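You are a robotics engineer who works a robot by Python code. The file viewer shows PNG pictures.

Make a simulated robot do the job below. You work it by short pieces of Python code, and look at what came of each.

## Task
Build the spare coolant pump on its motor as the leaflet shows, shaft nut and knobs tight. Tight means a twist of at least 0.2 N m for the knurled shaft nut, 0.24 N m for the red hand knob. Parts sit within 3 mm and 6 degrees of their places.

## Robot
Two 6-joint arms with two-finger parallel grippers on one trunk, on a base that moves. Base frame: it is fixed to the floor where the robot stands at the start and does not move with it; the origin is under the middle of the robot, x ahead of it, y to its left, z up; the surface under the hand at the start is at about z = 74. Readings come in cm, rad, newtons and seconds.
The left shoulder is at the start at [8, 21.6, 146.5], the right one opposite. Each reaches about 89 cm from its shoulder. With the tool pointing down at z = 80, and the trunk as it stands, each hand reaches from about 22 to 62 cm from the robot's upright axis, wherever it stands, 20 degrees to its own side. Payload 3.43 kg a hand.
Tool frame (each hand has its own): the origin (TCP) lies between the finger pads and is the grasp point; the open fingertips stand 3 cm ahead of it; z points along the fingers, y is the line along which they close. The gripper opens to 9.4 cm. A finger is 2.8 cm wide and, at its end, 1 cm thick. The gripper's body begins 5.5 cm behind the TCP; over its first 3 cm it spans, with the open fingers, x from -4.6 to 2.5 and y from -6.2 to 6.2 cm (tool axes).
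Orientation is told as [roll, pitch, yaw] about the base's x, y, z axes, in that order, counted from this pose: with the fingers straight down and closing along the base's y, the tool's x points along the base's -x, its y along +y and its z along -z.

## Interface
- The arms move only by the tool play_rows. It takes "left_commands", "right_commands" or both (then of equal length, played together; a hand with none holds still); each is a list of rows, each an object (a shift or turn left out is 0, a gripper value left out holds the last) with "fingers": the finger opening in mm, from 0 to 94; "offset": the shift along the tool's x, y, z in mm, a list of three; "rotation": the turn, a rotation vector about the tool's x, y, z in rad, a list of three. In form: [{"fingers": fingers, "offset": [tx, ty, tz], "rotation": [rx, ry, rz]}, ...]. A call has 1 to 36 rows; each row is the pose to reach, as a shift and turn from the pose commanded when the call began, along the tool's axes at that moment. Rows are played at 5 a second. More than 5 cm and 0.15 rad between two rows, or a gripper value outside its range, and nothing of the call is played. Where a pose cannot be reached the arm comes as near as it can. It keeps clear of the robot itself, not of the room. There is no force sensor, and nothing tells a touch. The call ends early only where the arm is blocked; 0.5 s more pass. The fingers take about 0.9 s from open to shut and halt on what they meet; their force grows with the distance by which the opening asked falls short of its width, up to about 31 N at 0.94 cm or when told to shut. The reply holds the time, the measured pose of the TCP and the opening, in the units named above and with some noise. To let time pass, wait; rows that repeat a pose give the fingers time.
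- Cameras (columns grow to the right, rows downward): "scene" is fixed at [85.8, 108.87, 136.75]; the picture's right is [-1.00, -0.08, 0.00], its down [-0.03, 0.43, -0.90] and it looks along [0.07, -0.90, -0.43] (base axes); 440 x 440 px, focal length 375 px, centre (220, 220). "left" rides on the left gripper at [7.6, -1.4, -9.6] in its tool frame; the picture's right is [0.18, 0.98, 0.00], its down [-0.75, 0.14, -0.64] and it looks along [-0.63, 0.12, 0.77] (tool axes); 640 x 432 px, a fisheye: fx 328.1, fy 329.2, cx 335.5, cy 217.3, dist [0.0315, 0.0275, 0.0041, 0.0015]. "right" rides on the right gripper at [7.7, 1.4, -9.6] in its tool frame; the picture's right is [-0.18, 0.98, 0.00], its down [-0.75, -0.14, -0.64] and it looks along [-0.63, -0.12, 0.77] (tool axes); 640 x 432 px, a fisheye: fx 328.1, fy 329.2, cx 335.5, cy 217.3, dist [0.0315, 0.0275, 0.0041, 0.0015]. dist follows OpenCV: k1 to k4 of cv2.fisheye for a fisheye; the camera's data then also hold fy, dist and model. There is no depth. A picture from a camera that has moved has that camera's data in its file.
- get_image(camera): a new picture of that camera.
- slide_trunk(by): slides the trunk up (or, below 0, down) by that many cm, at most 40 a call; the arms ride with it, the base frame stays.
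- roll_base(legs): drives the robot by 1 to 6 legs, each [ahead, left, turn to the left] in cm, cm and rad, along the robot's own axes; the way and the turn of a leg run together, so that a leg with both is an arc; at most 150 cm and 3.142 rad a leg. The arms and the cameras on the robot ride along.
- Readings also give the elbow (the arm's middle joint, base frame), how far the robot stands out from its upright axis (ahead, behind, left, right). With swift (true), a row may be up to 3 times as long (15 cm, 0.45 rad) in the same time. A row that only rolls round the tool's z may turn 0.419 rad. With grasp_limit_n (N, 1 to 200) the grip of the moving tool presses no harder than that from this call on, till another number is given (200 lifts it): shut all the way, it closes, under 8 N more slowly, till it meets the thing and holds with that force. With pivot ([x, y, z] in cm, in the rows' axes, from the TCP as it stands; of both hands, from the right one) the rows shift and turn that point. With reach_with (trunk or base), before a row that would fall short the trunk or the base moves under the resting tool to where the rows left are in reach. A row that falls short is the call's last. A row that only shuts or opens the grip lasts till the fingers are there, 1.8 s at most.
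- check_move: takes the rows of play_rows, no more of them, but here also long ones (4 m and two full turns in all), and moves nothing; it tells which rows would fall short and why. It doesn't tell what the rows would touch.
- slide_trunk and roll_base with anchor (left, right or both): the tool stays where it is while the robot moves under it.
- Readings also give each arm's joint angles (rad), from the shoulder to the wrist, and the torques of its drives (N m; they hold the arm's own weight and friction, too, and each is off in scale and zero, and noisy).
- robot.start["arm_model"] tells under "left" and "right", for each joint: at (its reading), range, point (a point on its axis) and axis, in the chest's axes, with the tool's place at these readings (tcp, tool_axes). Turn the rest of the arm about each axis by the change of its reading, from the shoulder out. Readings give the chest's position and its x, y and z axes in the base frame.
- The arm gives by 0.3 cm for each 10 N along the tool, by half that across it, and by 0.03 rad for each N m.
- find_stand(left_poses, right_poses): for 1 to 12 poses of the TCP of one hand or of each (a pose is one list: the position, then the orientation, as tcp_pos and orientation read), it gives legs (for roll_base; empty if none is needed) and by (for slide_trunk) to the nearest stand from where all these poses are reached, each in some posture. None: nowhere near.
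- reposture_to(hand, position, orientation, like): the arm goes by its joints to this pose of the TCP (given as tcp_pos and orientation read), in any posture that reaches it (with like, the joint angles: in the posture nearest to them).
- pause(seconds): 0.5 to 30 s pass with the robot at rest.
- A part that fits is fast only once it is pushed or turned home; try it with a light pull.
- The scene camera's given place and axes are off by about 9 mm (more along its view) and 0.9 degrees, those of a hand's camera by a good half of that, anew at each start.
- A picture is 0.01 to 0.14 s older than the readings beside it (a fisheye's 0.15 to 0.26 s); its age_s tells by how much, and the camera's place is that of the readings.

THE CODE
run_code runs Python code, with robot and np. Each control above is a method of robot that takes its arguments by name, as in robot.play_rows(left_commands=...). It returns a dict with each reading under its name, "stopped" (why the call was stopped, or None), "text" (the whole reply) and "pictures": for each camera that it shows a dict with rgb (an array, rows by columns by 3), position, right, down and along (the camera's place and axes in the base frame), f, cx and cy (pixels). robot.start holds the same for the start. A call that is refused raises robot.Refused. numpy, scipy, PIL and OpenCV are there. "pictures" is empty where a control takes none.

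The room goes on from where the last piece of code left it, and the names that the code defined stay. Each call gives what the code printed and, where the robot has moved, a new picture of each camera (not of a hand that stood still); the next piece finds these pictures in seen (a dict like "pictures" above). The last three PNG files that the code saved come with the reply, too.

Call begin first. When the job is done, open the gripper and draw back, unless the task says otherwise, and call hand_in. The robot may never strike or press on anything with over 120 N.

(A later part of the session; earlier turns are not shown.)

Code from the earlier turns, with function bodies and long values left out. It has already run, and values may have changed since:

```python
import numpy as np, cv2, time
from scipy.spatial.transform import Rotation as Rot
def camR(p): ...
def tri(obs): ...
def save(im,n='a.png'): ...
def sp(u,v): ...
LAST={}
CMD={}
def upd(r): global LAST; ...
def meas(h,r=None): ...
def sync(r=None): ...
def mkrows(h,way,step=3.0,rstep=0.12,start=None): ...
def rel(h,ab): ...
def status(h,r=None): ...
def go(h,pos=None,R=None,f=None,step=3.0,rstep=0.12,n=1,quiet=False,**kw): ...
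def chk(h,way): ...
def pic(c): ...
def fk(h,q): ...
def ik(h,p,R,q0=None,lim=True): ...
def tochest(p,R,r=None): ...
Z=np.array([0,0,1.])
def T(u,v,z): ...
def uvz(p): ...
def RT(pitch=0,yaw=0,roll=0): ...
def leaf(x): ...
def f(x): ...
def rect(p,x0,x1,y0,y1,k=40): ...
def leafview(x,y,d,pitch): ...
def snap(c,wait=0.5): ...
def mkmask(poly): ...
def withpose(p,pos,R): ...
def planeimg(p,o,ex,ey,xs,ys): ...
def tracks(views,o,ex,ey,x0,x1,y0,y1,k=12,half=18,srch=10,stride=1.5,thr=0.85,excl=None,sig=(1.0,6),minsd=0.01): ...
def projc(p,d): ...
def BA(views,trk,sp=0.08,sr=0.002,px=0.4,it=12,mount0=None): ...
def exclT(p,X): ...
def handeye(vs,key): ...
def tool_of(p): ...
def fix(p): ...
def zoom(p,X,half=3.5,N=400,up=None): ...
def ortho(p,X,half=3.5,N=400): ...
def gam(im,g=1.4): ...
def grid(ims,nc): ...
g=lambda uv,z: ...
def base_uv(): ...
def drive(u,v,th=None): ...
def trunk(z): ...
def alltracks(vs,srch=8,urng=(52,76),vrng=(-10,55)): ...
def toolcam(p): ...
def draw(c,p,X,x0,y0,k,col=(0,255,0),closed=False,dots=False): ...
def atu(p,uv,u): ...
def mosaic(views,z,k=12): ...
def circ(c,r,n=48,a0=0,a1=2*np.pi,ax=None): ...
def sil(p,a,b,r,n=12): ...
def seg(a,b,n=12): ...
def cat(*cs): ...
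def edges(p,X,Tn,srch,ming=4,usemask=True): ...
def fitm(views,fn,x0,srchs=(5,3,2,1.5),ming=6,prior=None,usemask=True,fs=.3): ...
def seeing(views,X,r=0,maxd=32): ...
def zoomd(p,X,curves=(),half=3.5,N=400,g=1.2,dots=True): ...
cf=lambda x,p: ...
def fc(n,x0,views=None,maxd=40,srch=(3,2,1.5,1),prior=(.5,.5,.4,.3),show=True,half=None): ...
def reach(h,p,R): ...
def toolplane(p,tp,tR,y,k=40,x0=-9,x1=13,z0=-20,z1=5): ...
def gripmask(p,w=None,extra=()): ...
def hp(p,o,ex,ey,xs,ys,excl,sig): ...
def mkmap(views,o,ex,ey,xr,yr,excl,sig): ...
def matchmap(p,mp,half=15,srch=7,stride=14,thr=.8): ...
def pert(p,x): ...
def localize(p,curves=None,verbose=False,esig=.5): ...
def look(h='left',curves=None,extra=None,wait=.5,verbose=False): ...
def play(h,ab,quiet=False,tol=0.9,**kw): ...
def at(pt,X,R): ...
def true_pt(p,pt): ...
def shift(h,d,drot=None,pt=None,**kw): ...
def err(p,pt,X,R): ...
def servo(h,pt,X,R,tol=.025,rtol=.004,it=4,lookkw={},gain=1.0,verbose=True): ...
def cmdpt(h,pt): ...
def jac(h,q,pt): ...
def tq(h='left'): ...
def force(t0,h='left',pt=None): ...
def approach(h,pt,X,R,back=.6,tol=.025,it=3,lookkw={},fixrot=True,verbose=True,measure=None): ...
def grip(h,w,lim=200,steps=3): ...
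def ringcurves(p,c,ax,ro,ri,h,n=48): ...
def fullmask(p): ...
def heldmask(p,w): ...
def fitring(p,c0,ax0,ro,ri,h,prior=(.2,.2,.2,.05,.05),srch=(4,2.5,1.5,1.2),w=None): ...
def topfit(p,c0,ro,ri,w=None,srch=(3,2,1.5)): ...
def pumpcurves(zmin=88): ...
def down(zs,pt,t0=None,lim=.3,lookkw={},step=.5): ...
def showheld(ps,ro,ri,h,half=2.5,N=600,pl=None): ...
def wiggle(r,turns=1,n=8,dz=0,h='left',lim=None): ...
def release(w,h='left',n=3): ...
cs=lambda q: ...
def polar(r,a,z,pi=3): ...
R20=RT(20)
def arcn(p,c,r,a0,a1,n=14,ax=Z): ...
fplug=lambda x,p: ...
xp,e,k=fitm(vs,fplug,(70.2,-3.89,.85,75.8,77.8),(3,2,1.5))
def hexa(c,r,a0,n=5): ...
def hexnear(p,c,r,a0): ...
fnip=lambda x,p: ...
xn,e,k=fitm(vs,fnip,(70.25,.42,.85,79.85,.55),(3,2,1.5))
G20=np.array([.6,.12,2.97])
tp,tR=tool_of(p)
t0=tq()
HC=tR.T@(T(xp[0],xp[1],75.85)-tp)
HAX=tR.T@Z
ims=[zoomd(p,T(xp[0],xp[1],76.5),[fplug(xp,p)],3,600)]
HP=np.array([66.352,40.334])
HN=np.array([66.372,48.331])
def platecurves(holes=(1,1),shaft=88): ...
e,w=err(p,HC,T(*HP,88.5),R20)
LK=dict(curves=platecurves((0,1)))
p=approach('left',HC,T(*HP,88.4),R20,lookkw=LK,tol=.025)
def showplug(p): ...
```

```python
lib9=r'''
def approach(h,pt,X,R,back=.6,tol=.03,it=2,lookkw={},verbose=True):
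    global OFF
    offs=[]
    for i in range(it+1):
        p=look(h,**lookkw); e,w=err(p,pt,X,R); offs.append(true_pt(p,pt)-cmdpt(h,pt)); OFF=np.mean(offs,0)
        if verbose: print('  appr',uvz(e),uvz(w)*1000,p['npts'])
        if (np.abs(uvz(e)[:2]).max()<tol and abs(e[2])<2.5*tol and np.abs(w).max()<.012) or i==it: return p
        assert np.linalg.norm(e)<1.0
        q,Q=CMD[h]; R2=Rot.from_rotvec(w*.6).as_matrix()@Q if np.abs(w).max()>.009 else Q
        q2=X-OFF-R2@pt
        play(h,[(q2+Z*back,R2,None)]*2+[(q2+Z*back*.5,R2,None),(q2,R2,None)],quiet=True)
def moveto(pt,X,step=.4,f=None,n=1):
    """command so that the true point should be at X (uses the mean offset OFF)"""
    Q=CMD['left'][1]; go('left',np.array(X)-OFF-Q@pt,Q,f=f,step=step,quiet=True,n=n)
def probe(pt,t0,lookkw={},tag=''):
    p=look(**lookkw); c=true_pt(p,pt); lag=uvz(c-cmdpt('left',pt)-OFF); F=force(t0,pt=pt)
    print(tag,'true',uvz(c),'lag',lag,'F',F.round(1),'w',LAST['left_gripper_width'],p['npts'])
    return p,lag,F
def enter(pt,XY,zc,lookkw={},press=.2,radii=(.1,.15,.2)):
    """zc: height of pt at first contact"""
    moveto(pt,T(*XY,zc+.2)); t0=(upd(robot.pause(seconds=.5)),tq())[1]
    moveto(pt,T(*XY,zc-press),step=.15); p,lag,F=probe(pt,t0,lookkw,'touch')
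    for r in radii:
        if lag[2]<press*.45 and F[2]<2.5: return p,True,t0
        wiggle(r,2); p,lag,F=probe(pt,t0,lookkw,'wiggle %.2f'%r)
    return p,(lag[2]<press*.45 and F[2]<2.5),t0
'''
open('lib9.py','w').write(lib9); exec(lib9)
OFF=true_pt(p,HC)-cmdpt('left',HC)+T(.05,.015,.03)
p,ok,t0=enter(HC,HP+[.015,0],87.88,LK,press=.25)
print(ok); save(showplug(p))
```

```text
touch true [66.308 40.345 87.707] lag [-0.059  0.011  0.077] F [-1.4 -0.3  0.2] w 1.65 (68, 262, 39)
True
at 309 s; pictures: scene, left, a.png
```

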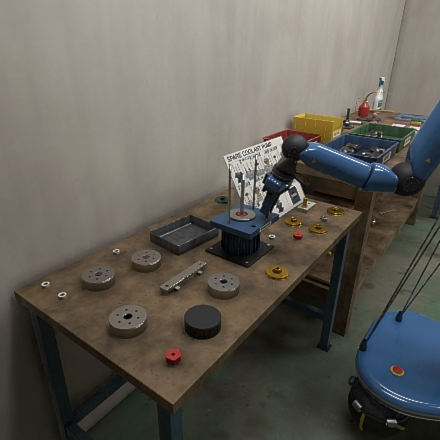

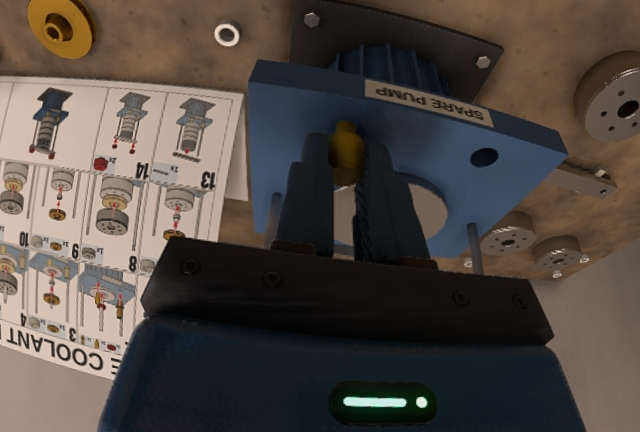

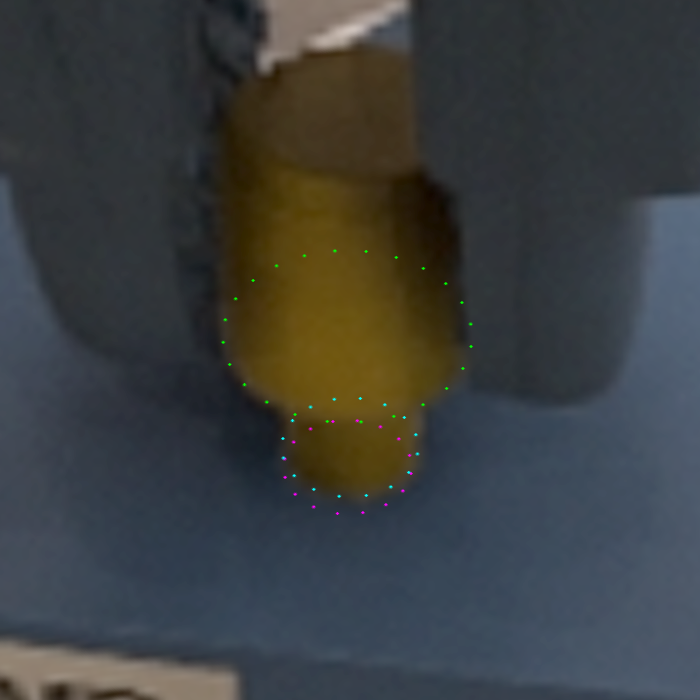

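```python
for z in (87.4,87.1,86.85,86.6,86.4,86.2):
    moveto(HC,T(HP[0]+.02,HP[1],z),step=.15); p,lag,F=probe(HC,t0,LK,'z %.2f'%z)
    if lag[2]>.35: break
save(showplug(p))
```

```text
z 87.40 true [66.314 40.342 87.595] lag [-0.058  0.008  0.195] F [-3.5  0.   2.9] w 1.65 (68, 262, 40)
z 87.10 true [66.315 40.344 87.285] lag [-0.057  0.01   0.185] F [-3.5  0.3  3.1] w 1.65 (74, 262, 39)
z 86.85 true [66.307 40.338 87.178] lag [-0.065  0.004  0.328] F [-3.9  0.5  6.3] w 1.65 (74, 259, 37)
z 86.60 true [66.301 40.342 87.123] lag [-0.071  0.008  0.523] F [-3.6 -1.3  9. ] w 1.65 (74, 262, 37)
at 314 s; pictures: scene, left, a.png
```

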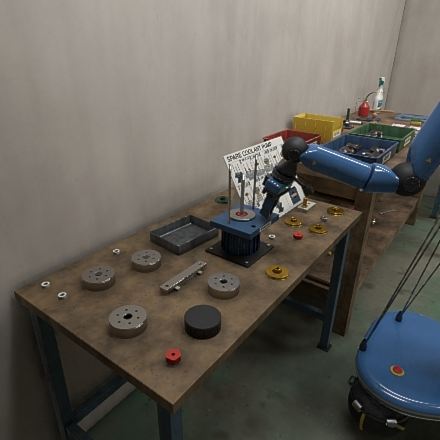

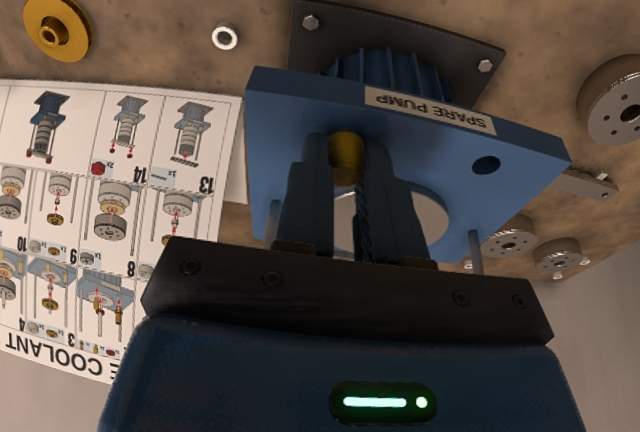

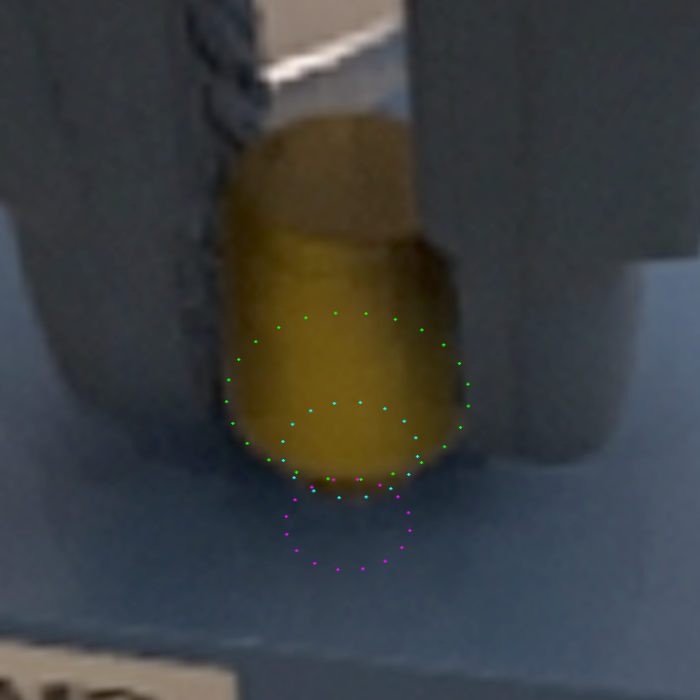

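```python
for z in (86.3,86.0,85.7,85.4,85.1):
    moveto(HC,T(66.31,HP[1],z),step=.15); p,lag,F=probe(HC,t0,LK,'z %.2f'%z)
    if F[2]>30 or uvz(true_pt(p,HC))[2]<86.5: break
save(showplug(p))
```

```text
z 86.30 true [66.292 40.338 87.017] lag [-0.018  0.004  0.717] F [-2.8 -1.1 12.2] w 1.65 (74, 259, 36)
z 86.00 true [66.295 40.338 86.597] lag [-0.015  0.004  0.597] F [-3.6 -1.9 10.8] w 1.65 (77, 255, 35)
z 85.70 true [66.291 40.336 86.592] lag [-0.019  0.002  0.892] F [-2.5 -0.8 14.8] w 1.65 (77, 254, 35)
STOPPED None
ues: [0.39, 9.59, 0.04, 8.2, -0.01, 0.04, 0.05]
right_elbow: [4.9, -32.16, 101.94]
left joints allow a turn about the tool's z of: [2.443, -3.316]
trunk travel left (down, up): [-71.2, 12.8]
robot x, y, heading: [10.12, -5.95, -0.552]
stands out: [56.3, 40.4, 45.1, 59.7]
chest position: [9.82, -6.05, 138.17]
chest axes: [[0.8507, -0.5256, 0.0022], [0.5256, 0.8507, 0.0016], [-0.0027, -0.0001, 1.0]]
left t=317.5 pos [77.07 -0.43 89.94] rpy [ 0.003 -0.361 -0.553] w 1.65 err [-0.17  -0.152  1.036] [-0.004 -0.012  0.001] j [ 0.447  0.223  0.     1.637  0.15  -1.534 -0.426]
Traceback (most recent call last):
  File "code58", line 3, in <module>
    moveto(HC,T(66.31,HP[1],z),step=.15); p,lag,F=probe(HC,t0,LK,'z %.2f'%z)
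    ~~~~~~^^^^^^^^^^^^^^^^^^^^^^^^^^^^^^
RuntimeError: stopped
at 318 s; pictures: scene, left
```

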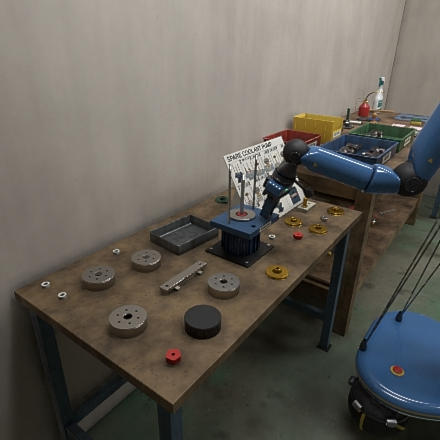

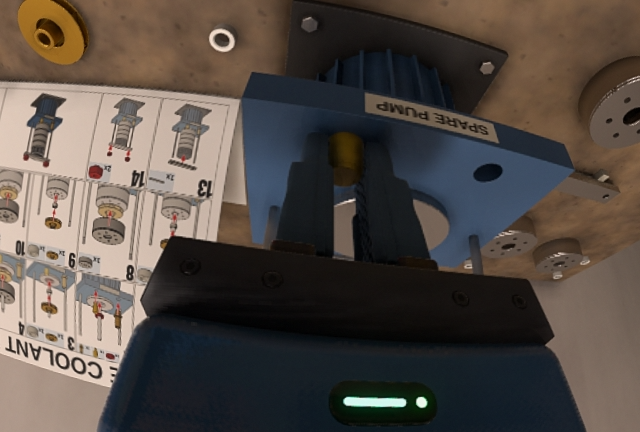

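```python
lib10=r'''
def play(h,ab,quiet=False,tol=2.0,**kw):
    i=0
    while i<len(ab):
        ch=[]
        for a in ab[i:i+36]:
            if ch and np.linalg.norm(Rot.from_matrix(CMD[h][1].T@a[1]).as_rotvec())>2.9: break
            ch.append(a)
        i+=len(ch)
        r=upd(robot.play_rows(**{h+'_commands':rel(h,ch)},**kw))
        CMD[h]=(ch[-1][0].copy(),ch[-1][1].copy())
        m,M=meas(h); short=[l for l in r['text'].split('\n') if 'short' in l or 'block' in l]
        if r['stopped'] or short:
            print('STOPPED',r['stopped'],short); status(h); CMD[h]=meas(h); raise RuntimeError('stopped')
        if np.linalg.norm(m-CMD[h][0])>tol: status(h); raise RuntimeError('large lag')
    if not quiet: status(h)
    return r
'''
open('lib10.py','w').write(lib10); exec(lib10)
print(LAST['text'][:200])
CMD['left']=(T(66.31,HP[1],85.4)-OFF-R20@HC,R20.copy())
p,lag,F=probe(HC,t0,LK,'pressed')
for z in (86.6,86.8,86.95):
    moveto(HC,T(66.31,HP[1],z),step=.4); p,lag,F=probe(HC,t0,LK,'z %.2f'%z)
moveto(HC,T(66.31,HP[1],86.2),step=.3); p,lag,F=probe(HC,t0,LK,'again')
moveto(HC,T(66.31,HP[1],86.55),step=.3)
save(showplug(p))
```

```text
time: 317.5
left_tcp_pos: [77.07, -0.43, 89.94]
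left_orientation: [0.003, -0.361, -0.553]
left_gripper_width: 1.65
left_joint angles: [0.447, 0.223, 0.0, 1.637, 0.15, -1.534, -0.426]
left_joint torque
pressed true [66.305 40.344 86.575] lag [-0.005  0.01   1.175] F [-3.1 -1.  20.5] w 1.65 (76, 255, 35)
z 86.60 true [66.318 40.346 86.579] lag [ 0.008  0.012 -0.021] F [-0.2 -0.5 -3.3] w 1.65 (77, 254, 36)
z 86.80 true [66.319 40.347 86.58 ] lag [ 0.009  0.013 -0.22 ] F [-1.2 -0.6 -5.1] w 1.65 (78, 254, 36)
z 86.95 true [66.32  40.348 86.597] lag [ 0.01   0.014 -0.353] F [ -2.1  -0.7 -10.5] w 1.65 (76, 253, 36)
again true [66.321 40.346 86.593] lag [0.011 0.012 0.393] F [-4.2 -1.6  4.9] w 1.65 (77, 254, 36)
at 323 s; pictures: scene, a.png
```

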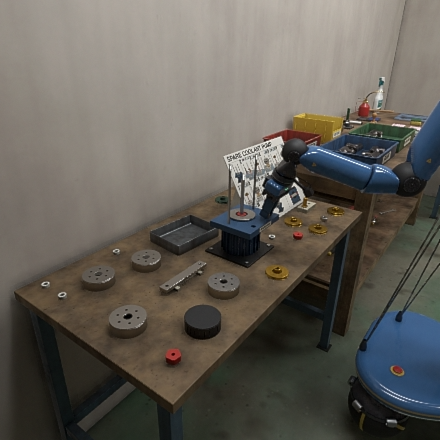

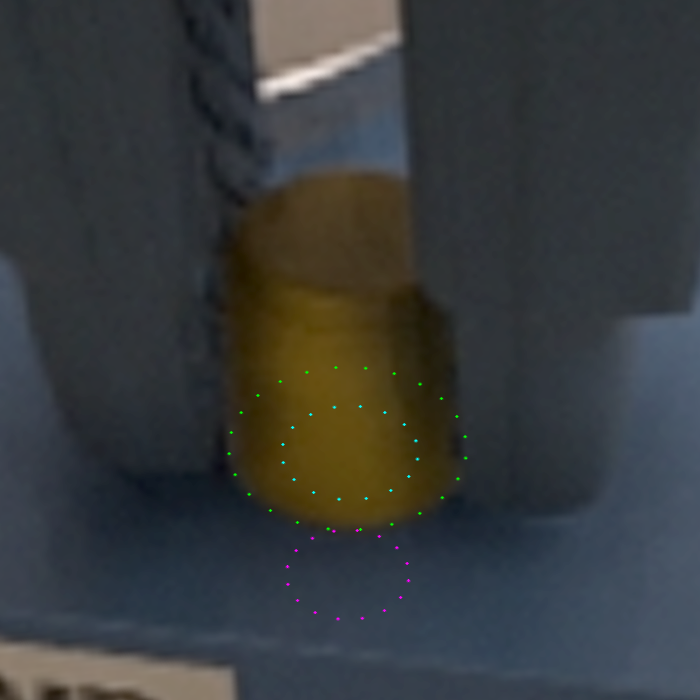

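```python
release(30); shift('left',T(-1,0,4.5),step=1)
p=look(**LK)
fp2=lambda x,p: cat(sil(p,T(x[0],x[1],86.8),T(x[0],x[1],88.2),.883,8),arcn(p,T(x[0],x[1],86.56+x[2]),.883,-1.3,1.3),arcn(p,T(x[0],x[1],88.5+x[2]),.8,np.pi-1.2,np.pi+1.2))
print(fitm([fullmask(p)],fp2,[*HP,0],(3,2,1.5),prior=(.02,.02,.3),ming=3))
ims=[zoomd(p,T(*HP,87.5),[fp2([*HP,0],p)],2.5,700,1.4)]
play('left',mkrows('left',[(at(G20,T(62,34,92),R20),R20),(at(G20,T(63,6,90),R20),R20),(at(G20,T(xn[0],xn[1],81.5),R20),R20)],step=2.5))
p=look(); e,w=err(p,G20,T(xn[0],xn[1],81.5),R20); print(uvz(e),w)
shift('left',e+Z*(77.0-81.5),step=.7)
p=approach('left',G20,T(xn[0],xn[1],77.0),R20,tol=.04)
P_before=p
ims.append(zoomd(p,T(xn[0],xn[1],77.5),[fnip(xn,p)],3,700)); save(grid(ims,2))
```

```text
(array([66.373, 40.329,  0.004]), np.float64(0.22870679812588723), 47)
left t=331.5 pos [ 59.57 -36.36  84.43] rpy [ 0.    -0.347 -0.552] w 2.95 err [-0.014 -0.07  -0.066] [0.001 0.002 0.001] j [-0.461  0.351  0.     1.286 -0.159 -1.326  0.476]
[0.081 0.002 0.075] [ 0.001 -0.     0.001]
  appr [-0.086  0.072  0.018] [ 0.324 -0.321 -0.013] (42, 78, 0)
  appr [-0.035 -0.005 -0.039] [0.566 0.368 0.29 ] (43, 78, 0)
at 336 s; pictures: scene, left, a.png
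```

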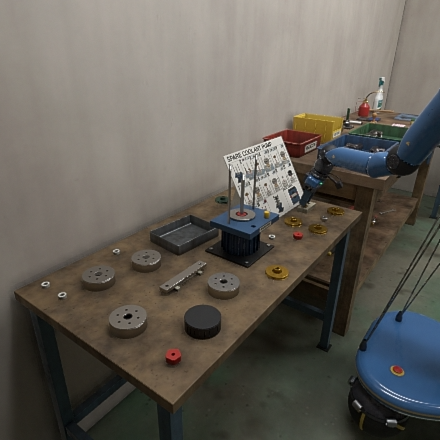

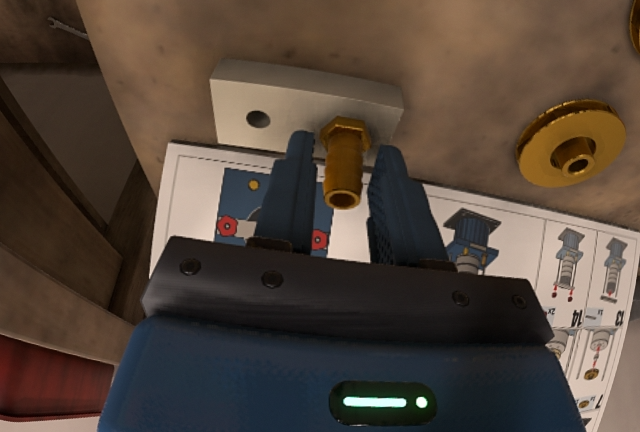

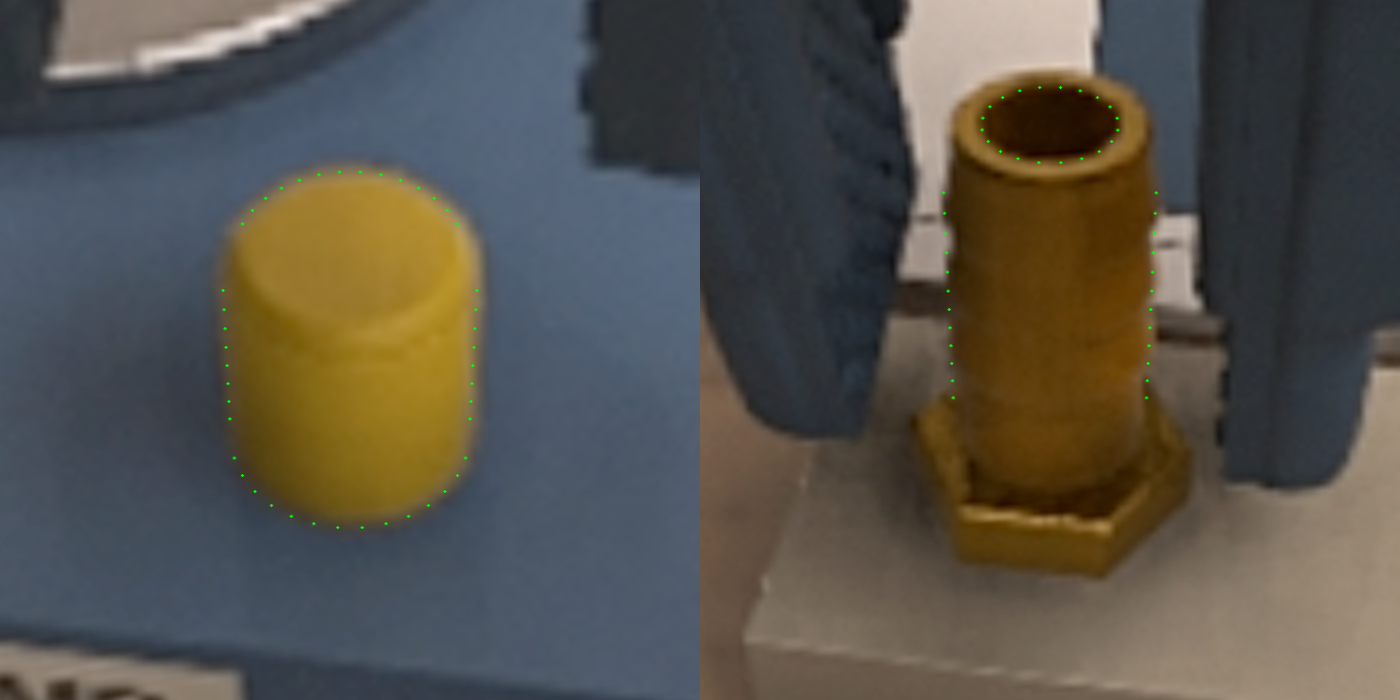

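```python
grip('left',17.6)
p=look(); P_grip=p; tp,tR=tool_of(p); t0=tq()
HC=tR.T@(T(xn[0],xn[1],75.82)-tp); print(HC); HC[1]=.12; HAX=tR.T@Z; print(HC,HAX)
ims=[zoomd(p,T(xn[0],xn[1],77),[fnip(xn,p)],3.3,600)]
shift('left',Z*.6,step=.2); p=look(); print(uvz(true_pt(p,HC)),force(t0,pt=HC))
ims.append(zoomd(p,T(xn[0],xn[1],77),[],3.3,600))
def nipc(p):
    c=true_pt(p,HC); ax=tool_of(p)[1]@HAX
    return [circ(c-ax*1.4,.78,20),circ(c+ax*3.99,.53,16)]
if force(t0,pt=HC)[2]>-6:
    shift('left',Z*2.8,step=.4); p=look(); print(uvz(true_pt(p,HC)),force(t0,pt=HC))
    ims.append(zoomd(p,true_pt(p,HC)+Z,nipc(p),3.3,600))
save(grid(ims,3))
```

```text
width 1.46
[1.058 0.121 4.056]
[1.058 0.12  4.056] [-0.342 -0.    -0.94 ]
[70.225  0.538 76.405] [ 0.559 -0.06  -1.787]
[70.217  0.588 79.215] [ 0.482 -0.191 -1.775]
at 342 s; pictures: scene, left, a.png
```

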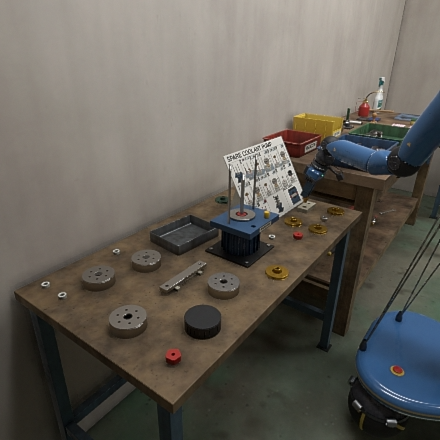

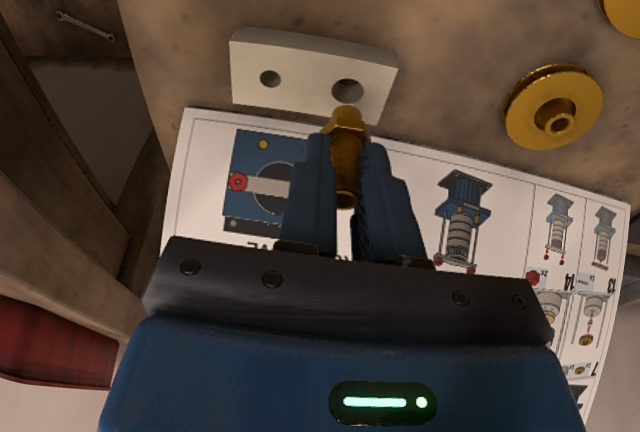

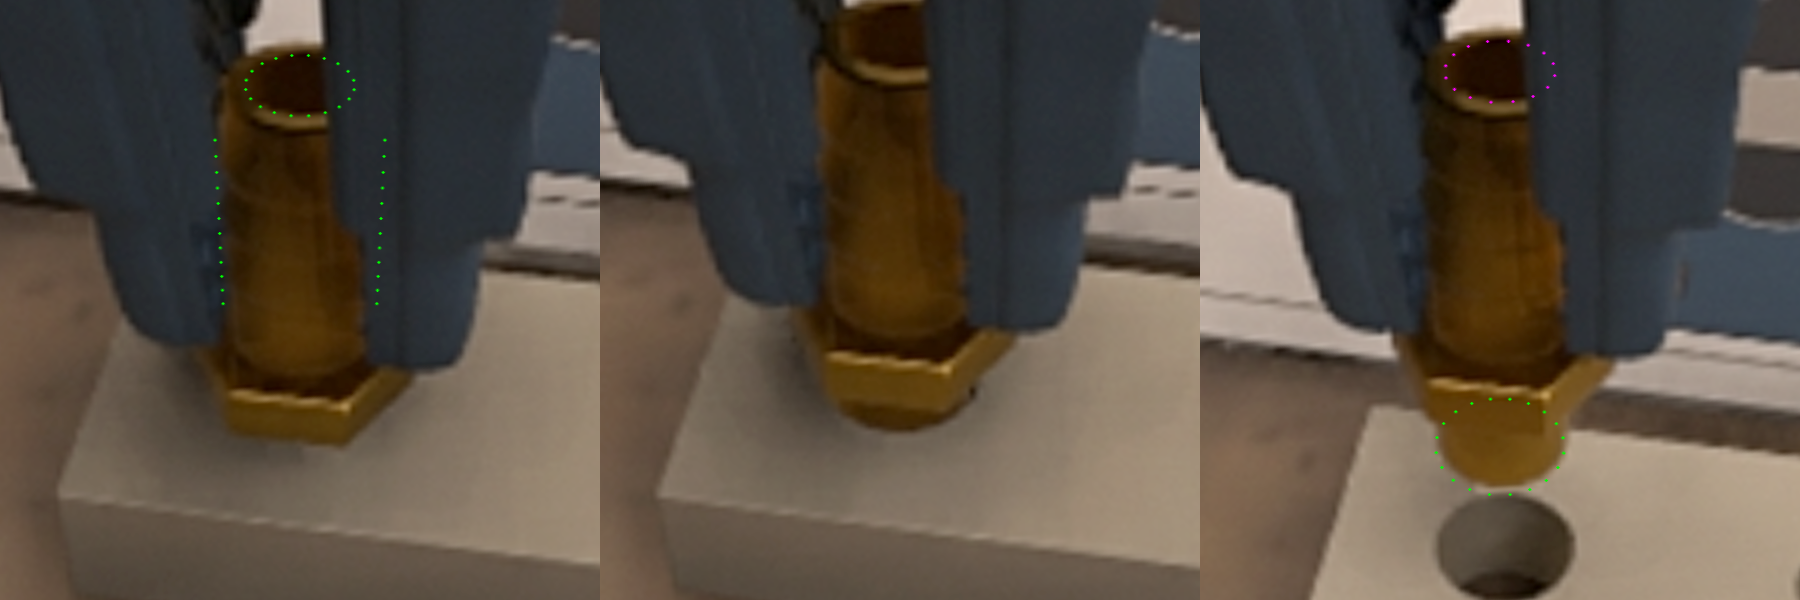

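```python
R20b=RT(20,30)
play('left',mkrows('left',[(at(HC,T(69,.5,83),R20),R20),(at(HC,T(61,10,92),R20),R20),(at(HC,T(61,42,92),R20b),R20b),(at(HC,T(*HN,90),R20b),R20b)],step=2.5))
LK=dict(curves=platecurves((0,1)))
p=look(verbose=True,**LK); e,w=err(p,HC,T(*HN,88.5),R20b); shift('left',e,step=.6)
LK=dict(curves=platecurves((0,0)))
p=approach('left',HC,T(*HN,88.4),R20b,lookkw=LK,tol=.025)
def shownip(p): return zoomd(p,T(*HN,88),nipc(p)+[circ(T(*HN,86.5),.816,20)],3,700,1.4)
ims=[shownip(p)]
p,ok,t0=enter(HC,HN,87.85,LK,press=.3)
print(ok); save(grid(ims+[shownip(p)],2))
```

```text
left t=347.6 pos [81.38  6.11 94.19] rpy [ 0.004 -0.348 -0.031] w 1.46 err [-0.088 -0.048  0.017] [ 0.004  0.001 -0.   ] j [ 0.515  0.332  0.     1.623 -0.005 -1.607  0.005]
loc (112, 13, 98) d [-0.014 -0.009  0.04 ] [ 0.757 -0.007 -1.182] sd [0.01  0.009 0.008] res 0.10274847194480685
  appr [-0.023  0.081 -0.068] [-1.393 -3.914  2.189] (114, 10, 57)
  appr [-0.018 -0.022  0.054] [-2.49  -3.862  1.711] (114, 9, 54)
touch true [66.334 48.361 87.621] lag [-0.038  0.03   0.071] F [-1.2 -0.3  1. ] w 1.46 (114, 9, 47)
True
at 354 s; pictures: scene, left, a.png
```

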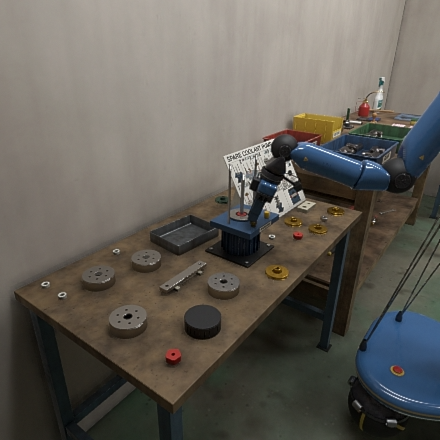

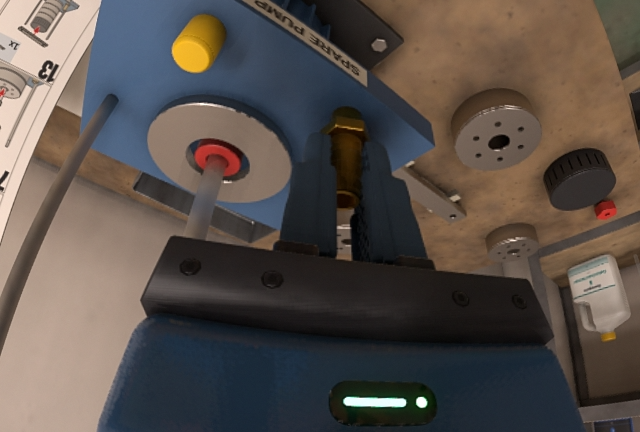

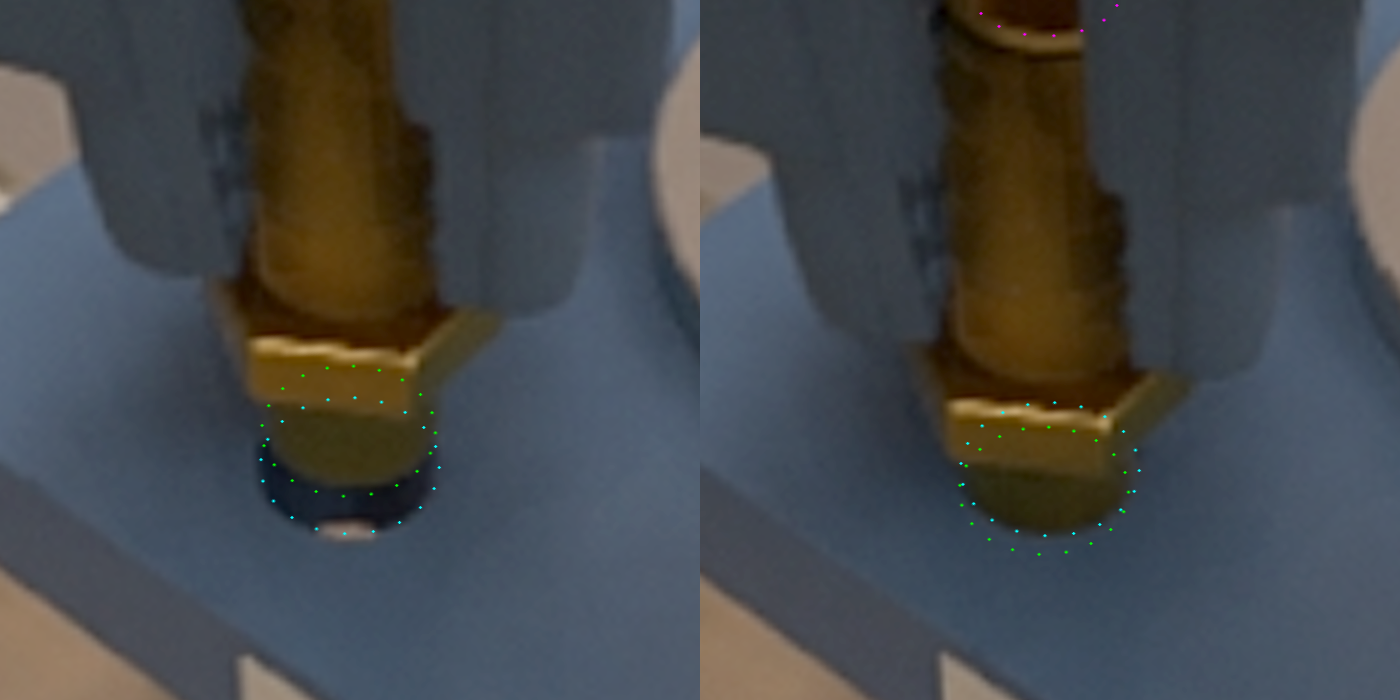

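```python
for z in (87.3,87.0,86.7,86.4,86.1,85.8,85.5,85.2):
    moveto(HC,T(66.345,48.35,z),step=.15); p,lag,F=probe(HC,t0,LK,'z %.2f'%z)
    if F[2]>24 or (uvz(true_pt(p,HC))[2]<86.62 and F[2]>16): break
save(shownip(p))
```

```text
z 87.30 true [66.335 48.355 87.38 ] lag [-0.01   0.005  0.08 ] F [-0.9 -0.4  0.8] w 1.46 (117, 10, 48)
z 87.00 true [66.325 48.361 87.024] lag [-0.02   0.011  0.024] F [-0.7 -0.4  0.7] w 1.46 (114, 10, 47)
z 86.70 true [66.33  48.355 86.77 ] lag [-0.015  0.005  0.07 ] F [-0.7 -0.1  0.4] w 1.46 (117, 10, 44)
z 86.40 true [66.295 48.33  86.601] lag [-0.05  -0.02   0.201] F [-1.1 -0.3  3.8] w 1.46 (121, 9, 44)
z 86.10 true [66.295 48.328 86.606] lag [-0.05  -0.022  0.506] F [-3.  -1.5  9.7] w 1.46 (120, 9, 44)
z 85.80 true [66.305 48.338 86.603] lag [-0.04  -0.012  0.803] F [-3.7 -1.4 14.7] w 1.46 (118, 9, 45)
z 85.50 true [66.338 48.346 86.594] lag [-0.007 -0.004  1.094] F [-2.8 -0.5 19.7] w 1.46 (119, 8, 44)
at 362 s; pictures: scene, left, a.png
```

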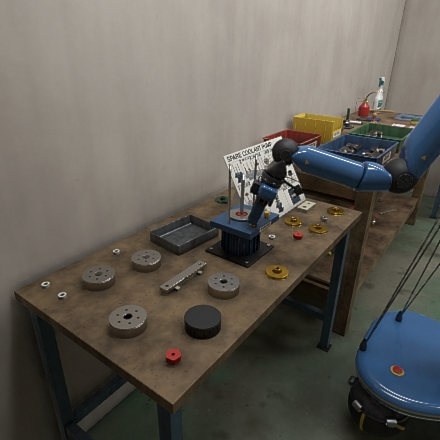

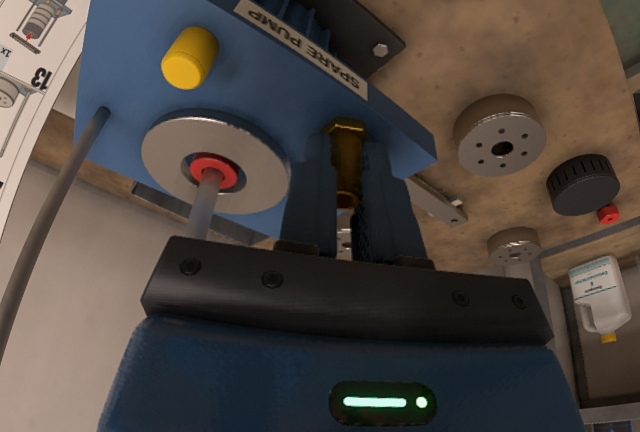

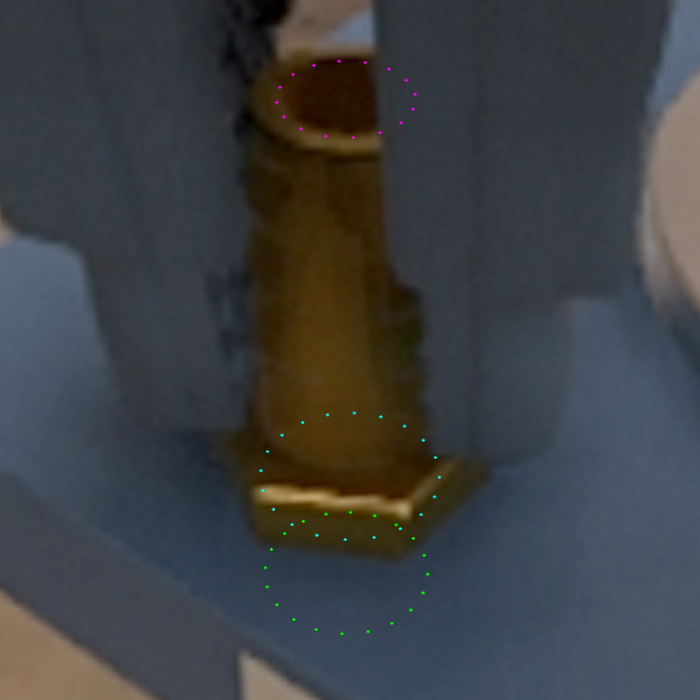

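```python
for z in (86.55,86.8,87.0):
    moveto(HC,T(66.335,48.345,z),step=.4); p,lag,F=probe(HC,t0,LK,'z %.2f'%z)
save(shownip(p))
```

```text
z 86.55 true [66.321 48.337 86.602] lag [-0.014 -0.008  0.052] F [-0.5 -0.3 -2.3] w 1.46 (118, 9, 45)
z 86.80 true [66.306 48.336 86.594] lag [-0.029 -0.009 -0.206] F [-1.9 -1.6 -5.1] w 1.46 (120, 10, 44)
z 87.00 true [66.34  48.366 87.142] lag [0.005 0.021 0.142] F [-2.  -1.1  0.9] w 1.46 (116, 9, 48)
at 365 s; pictures: scene, left, a.png
```

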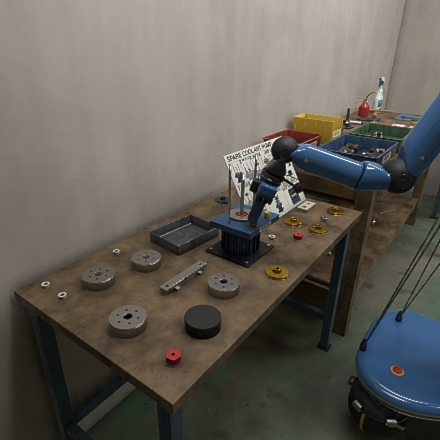

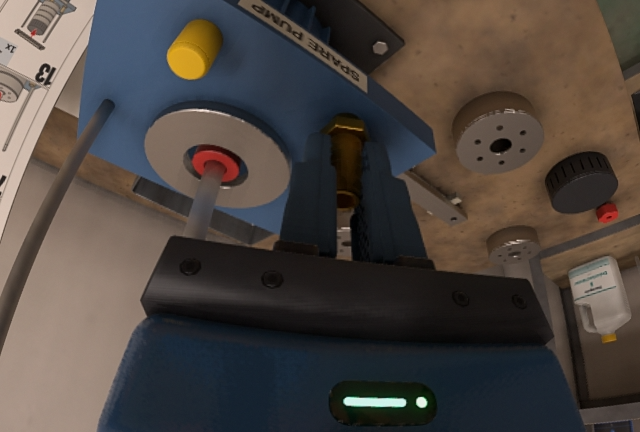

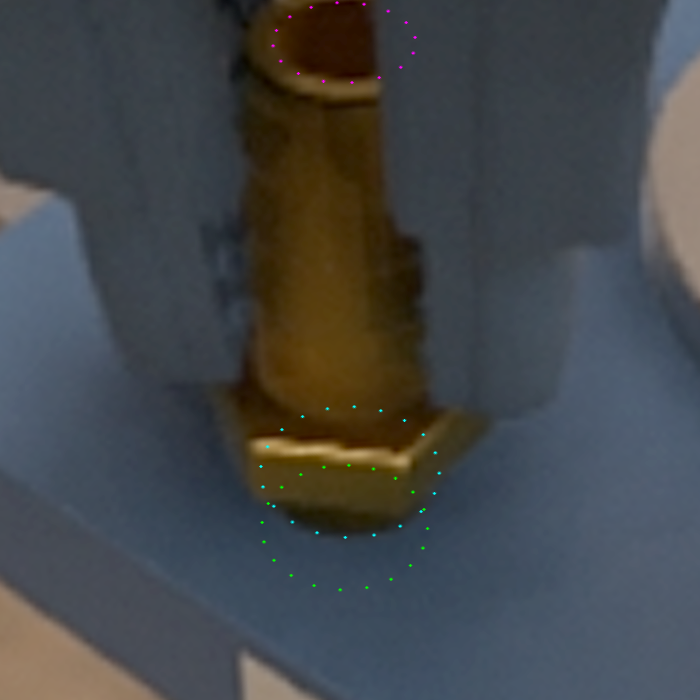

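```python
for z in (86.3,85.7,85.2,84.9):
    moveto(HC,T(66.33,48.345,z),step=.2); p,lag,F=probe(HC,t0,LK,'z %.2f'%z)
moveto(HC,T(66.33,48.345,86.3),step=.3)
for ya in (15,0,-15,-30):
    R=RT(20,ya); way=[(T(66.33,48.345,86.3)-OFF-RT(20,a)@HC,RT(20,a),None) for a in np.linspace(ya+15,ya,6)[1:]]
    play('left',way,quiet=True); p,lag,F=probe(HC,t0,LK,'yaw %d'%ya); print(tq())
save(shownip(p))
```

```text
z 86.30 true [66.305 48.331 86.605] lag [-0.025 -0.014  0.305] F [-2.7 -1.4  5.6] w 1.46 (119, 9, 43)
z 85.70 true [66.324 48.345 86.582] lag [-0.006 -0.     0.882] F [-4.1 -1.9 16.1] w 1.46 (120, 9, 45)
z 85.20 true [66.369 48.367 86.564] lag [0.039 0.022 1.364] F [-2.9 -0.6 24.2] w 1.46 (118, 8, 45)
z 84.90 true [66.391 48.375 86.392] lag [0.061 0.03  1.492] F [-3.1 -0.4 24.8] w 1.47 (118, 8, 44)
yaw 15 true [66.3   48.407 86.352] lag [-0.03   0.062  0.052] F [-0.3  0.6  1.5] w 1.47 (68, 73, 54)
[-0.41 15.82 -0.6   7.82  0.11  0.4  -0.02]
yaw 0 true [66.352 48.348 86.386] lag [0.022 0.003 0.086] F [-0.2 -0.8  1.4] w 1.47 (76, 189, 29)
[ 0.44 16.63 -0.83  7.78 -0.19  0.58  0.01]
yaw -15 true [66.322 48.374 86.428] lag [-0.008  0.029  0.128] F [1.6 0.6 0. ] w 1.47 (81, 204, 2)
[ 0.79 16.34 -0.25  7.63  0.    0.12 -0.11]
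yaw -30 true [66.337 48.377 86.372] lag [0.007 0.032 0.072] F [ 3.3  0.3 -1.4] w 1.47 (114, 20, 5)
[ 1.14 17.57 -0.89  7.34 -0.23 -0.13 -0.15]
at 379 s; pictures: scene, left, a.png
```

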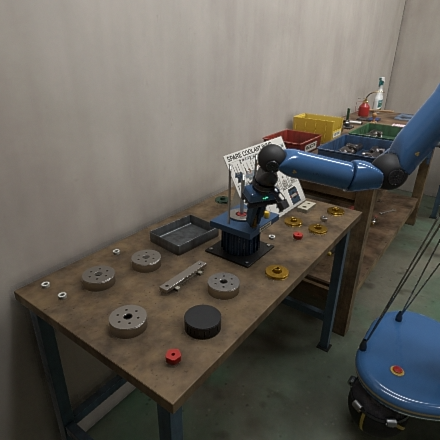

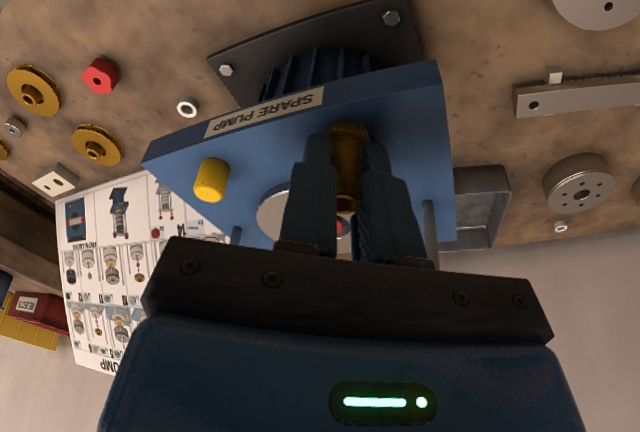

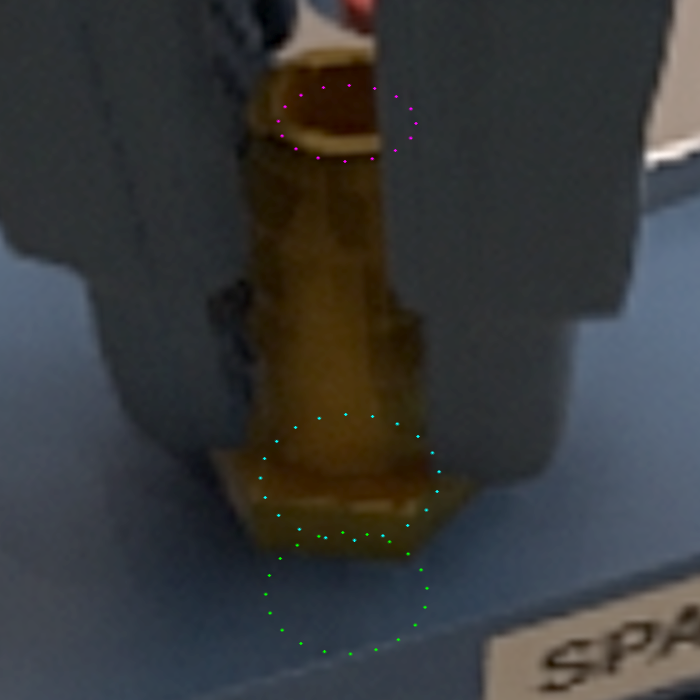

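```python
t0=tq()
for z in (86.55,86.75,86.95):
    moveto(HC,T(66.335,48.345,z),step=.4); p,lag,F=probe(HC,t0,LK,'z %.2f'%z)
ims=[shownip(p)]
if lag[2]>-.1:
    moveto(HC,T(66.335,48.345,89.2),step=.4); p,lag,F=probe(HC,t0,LK,'out'); ims.append(zoomd(p,T(*HN,87.6),[],2,700,1.9))
save(grid(ims,2))
```

```text
z 86.55 true [66.351 48.357 86.367] lag [ 0.016  0.012 -0.183] F [ 0.9  0.7 -4.5] w 1.47 (114, 20, 5)
z 86.75 true [66.319 48.378 86.807] lag [-0.016  0.033  0.057] F [-0.5  0.8  0.1] w 1.47 (111, 23, 7)
z 86.95 true [66.316 48.343 86.913] lag [-0.019 -0.002 -0.037] F [ 0.2  1.7 -2. ] w 1.47 (110, 24, 7)
out true [66.294 48.393 89.273] lag [-0.041  0.048  0.073] F [-2.9  1.1  0. ] w 1.47 (97, 61, 20)
at 384 s; pictures: scene, left, a.png
```

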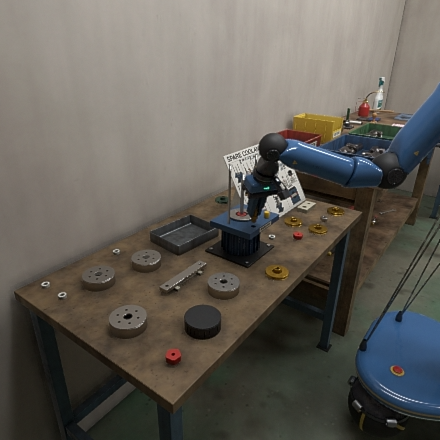

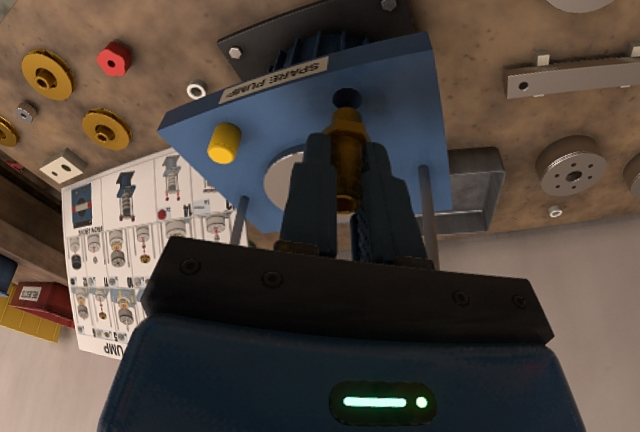

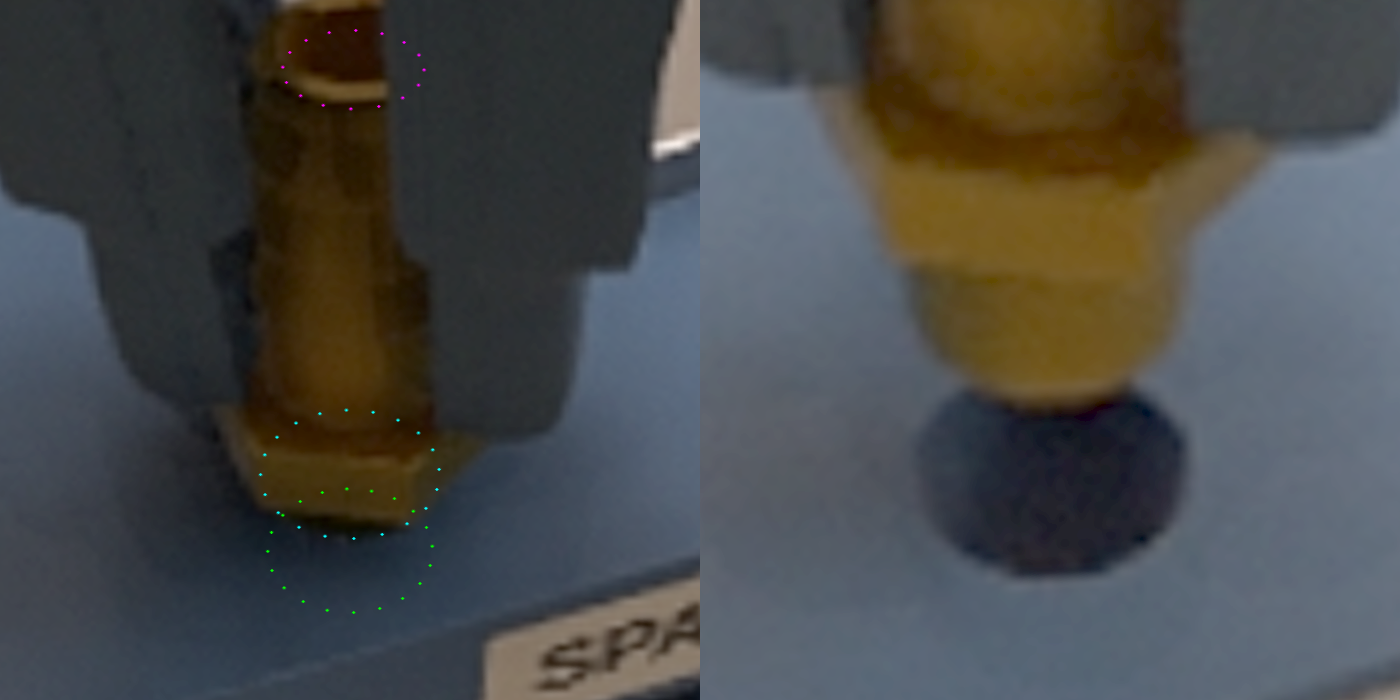

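```python
moveto(HC,T(66.35,48.345,88.2),step=.4)
p,ok,t0=enter(HC,[66.35,48.345],87.62,LK,press=.3); print(ok)
if ok:
    for z in (86.9,86.4,85.9,85.35):
        moveto(HC,T(66.335,48.35,z),step=.2); p,lag,F=probe(HC,t0,LK,'z %.2f'%z)
        if lag[2]>.3 and z>86.3: break
save(shownip(p))
```

```text
touch true [66.328 48.383 87.321] lag [-0.022  0.038  0.001] F [ 0.4 -0.1 -0.7] w 1.47 (106, 30, 9)
True
z 86.90 true [66.329 48.384 86.934] lag [-0.006  0.034  0.034] F [-0.  -0.5  0.3] w 1.47 (111, 24, 5)
z 86.40 true [66.362 48.366 86.363] lag [ 0.027  0.016 -0.037] F [ 0.1 -1.5 -1.7] w 1.47 (112, 20, 5)
z 85.90 true [66.356 48.359 86.365] lag [0.021 0.009 0.465] F [ 2.3 -2.   6.5] w 1.47 (112, 20, 5)
z 85.35 true [66.372 48.359 86.359] lag [0.037 0.009 1.009] F [ 0.8 -2.8 18. ] w 1.47 (111, 20, 5)
at 393 s; pictures: scene, left, a.png
```

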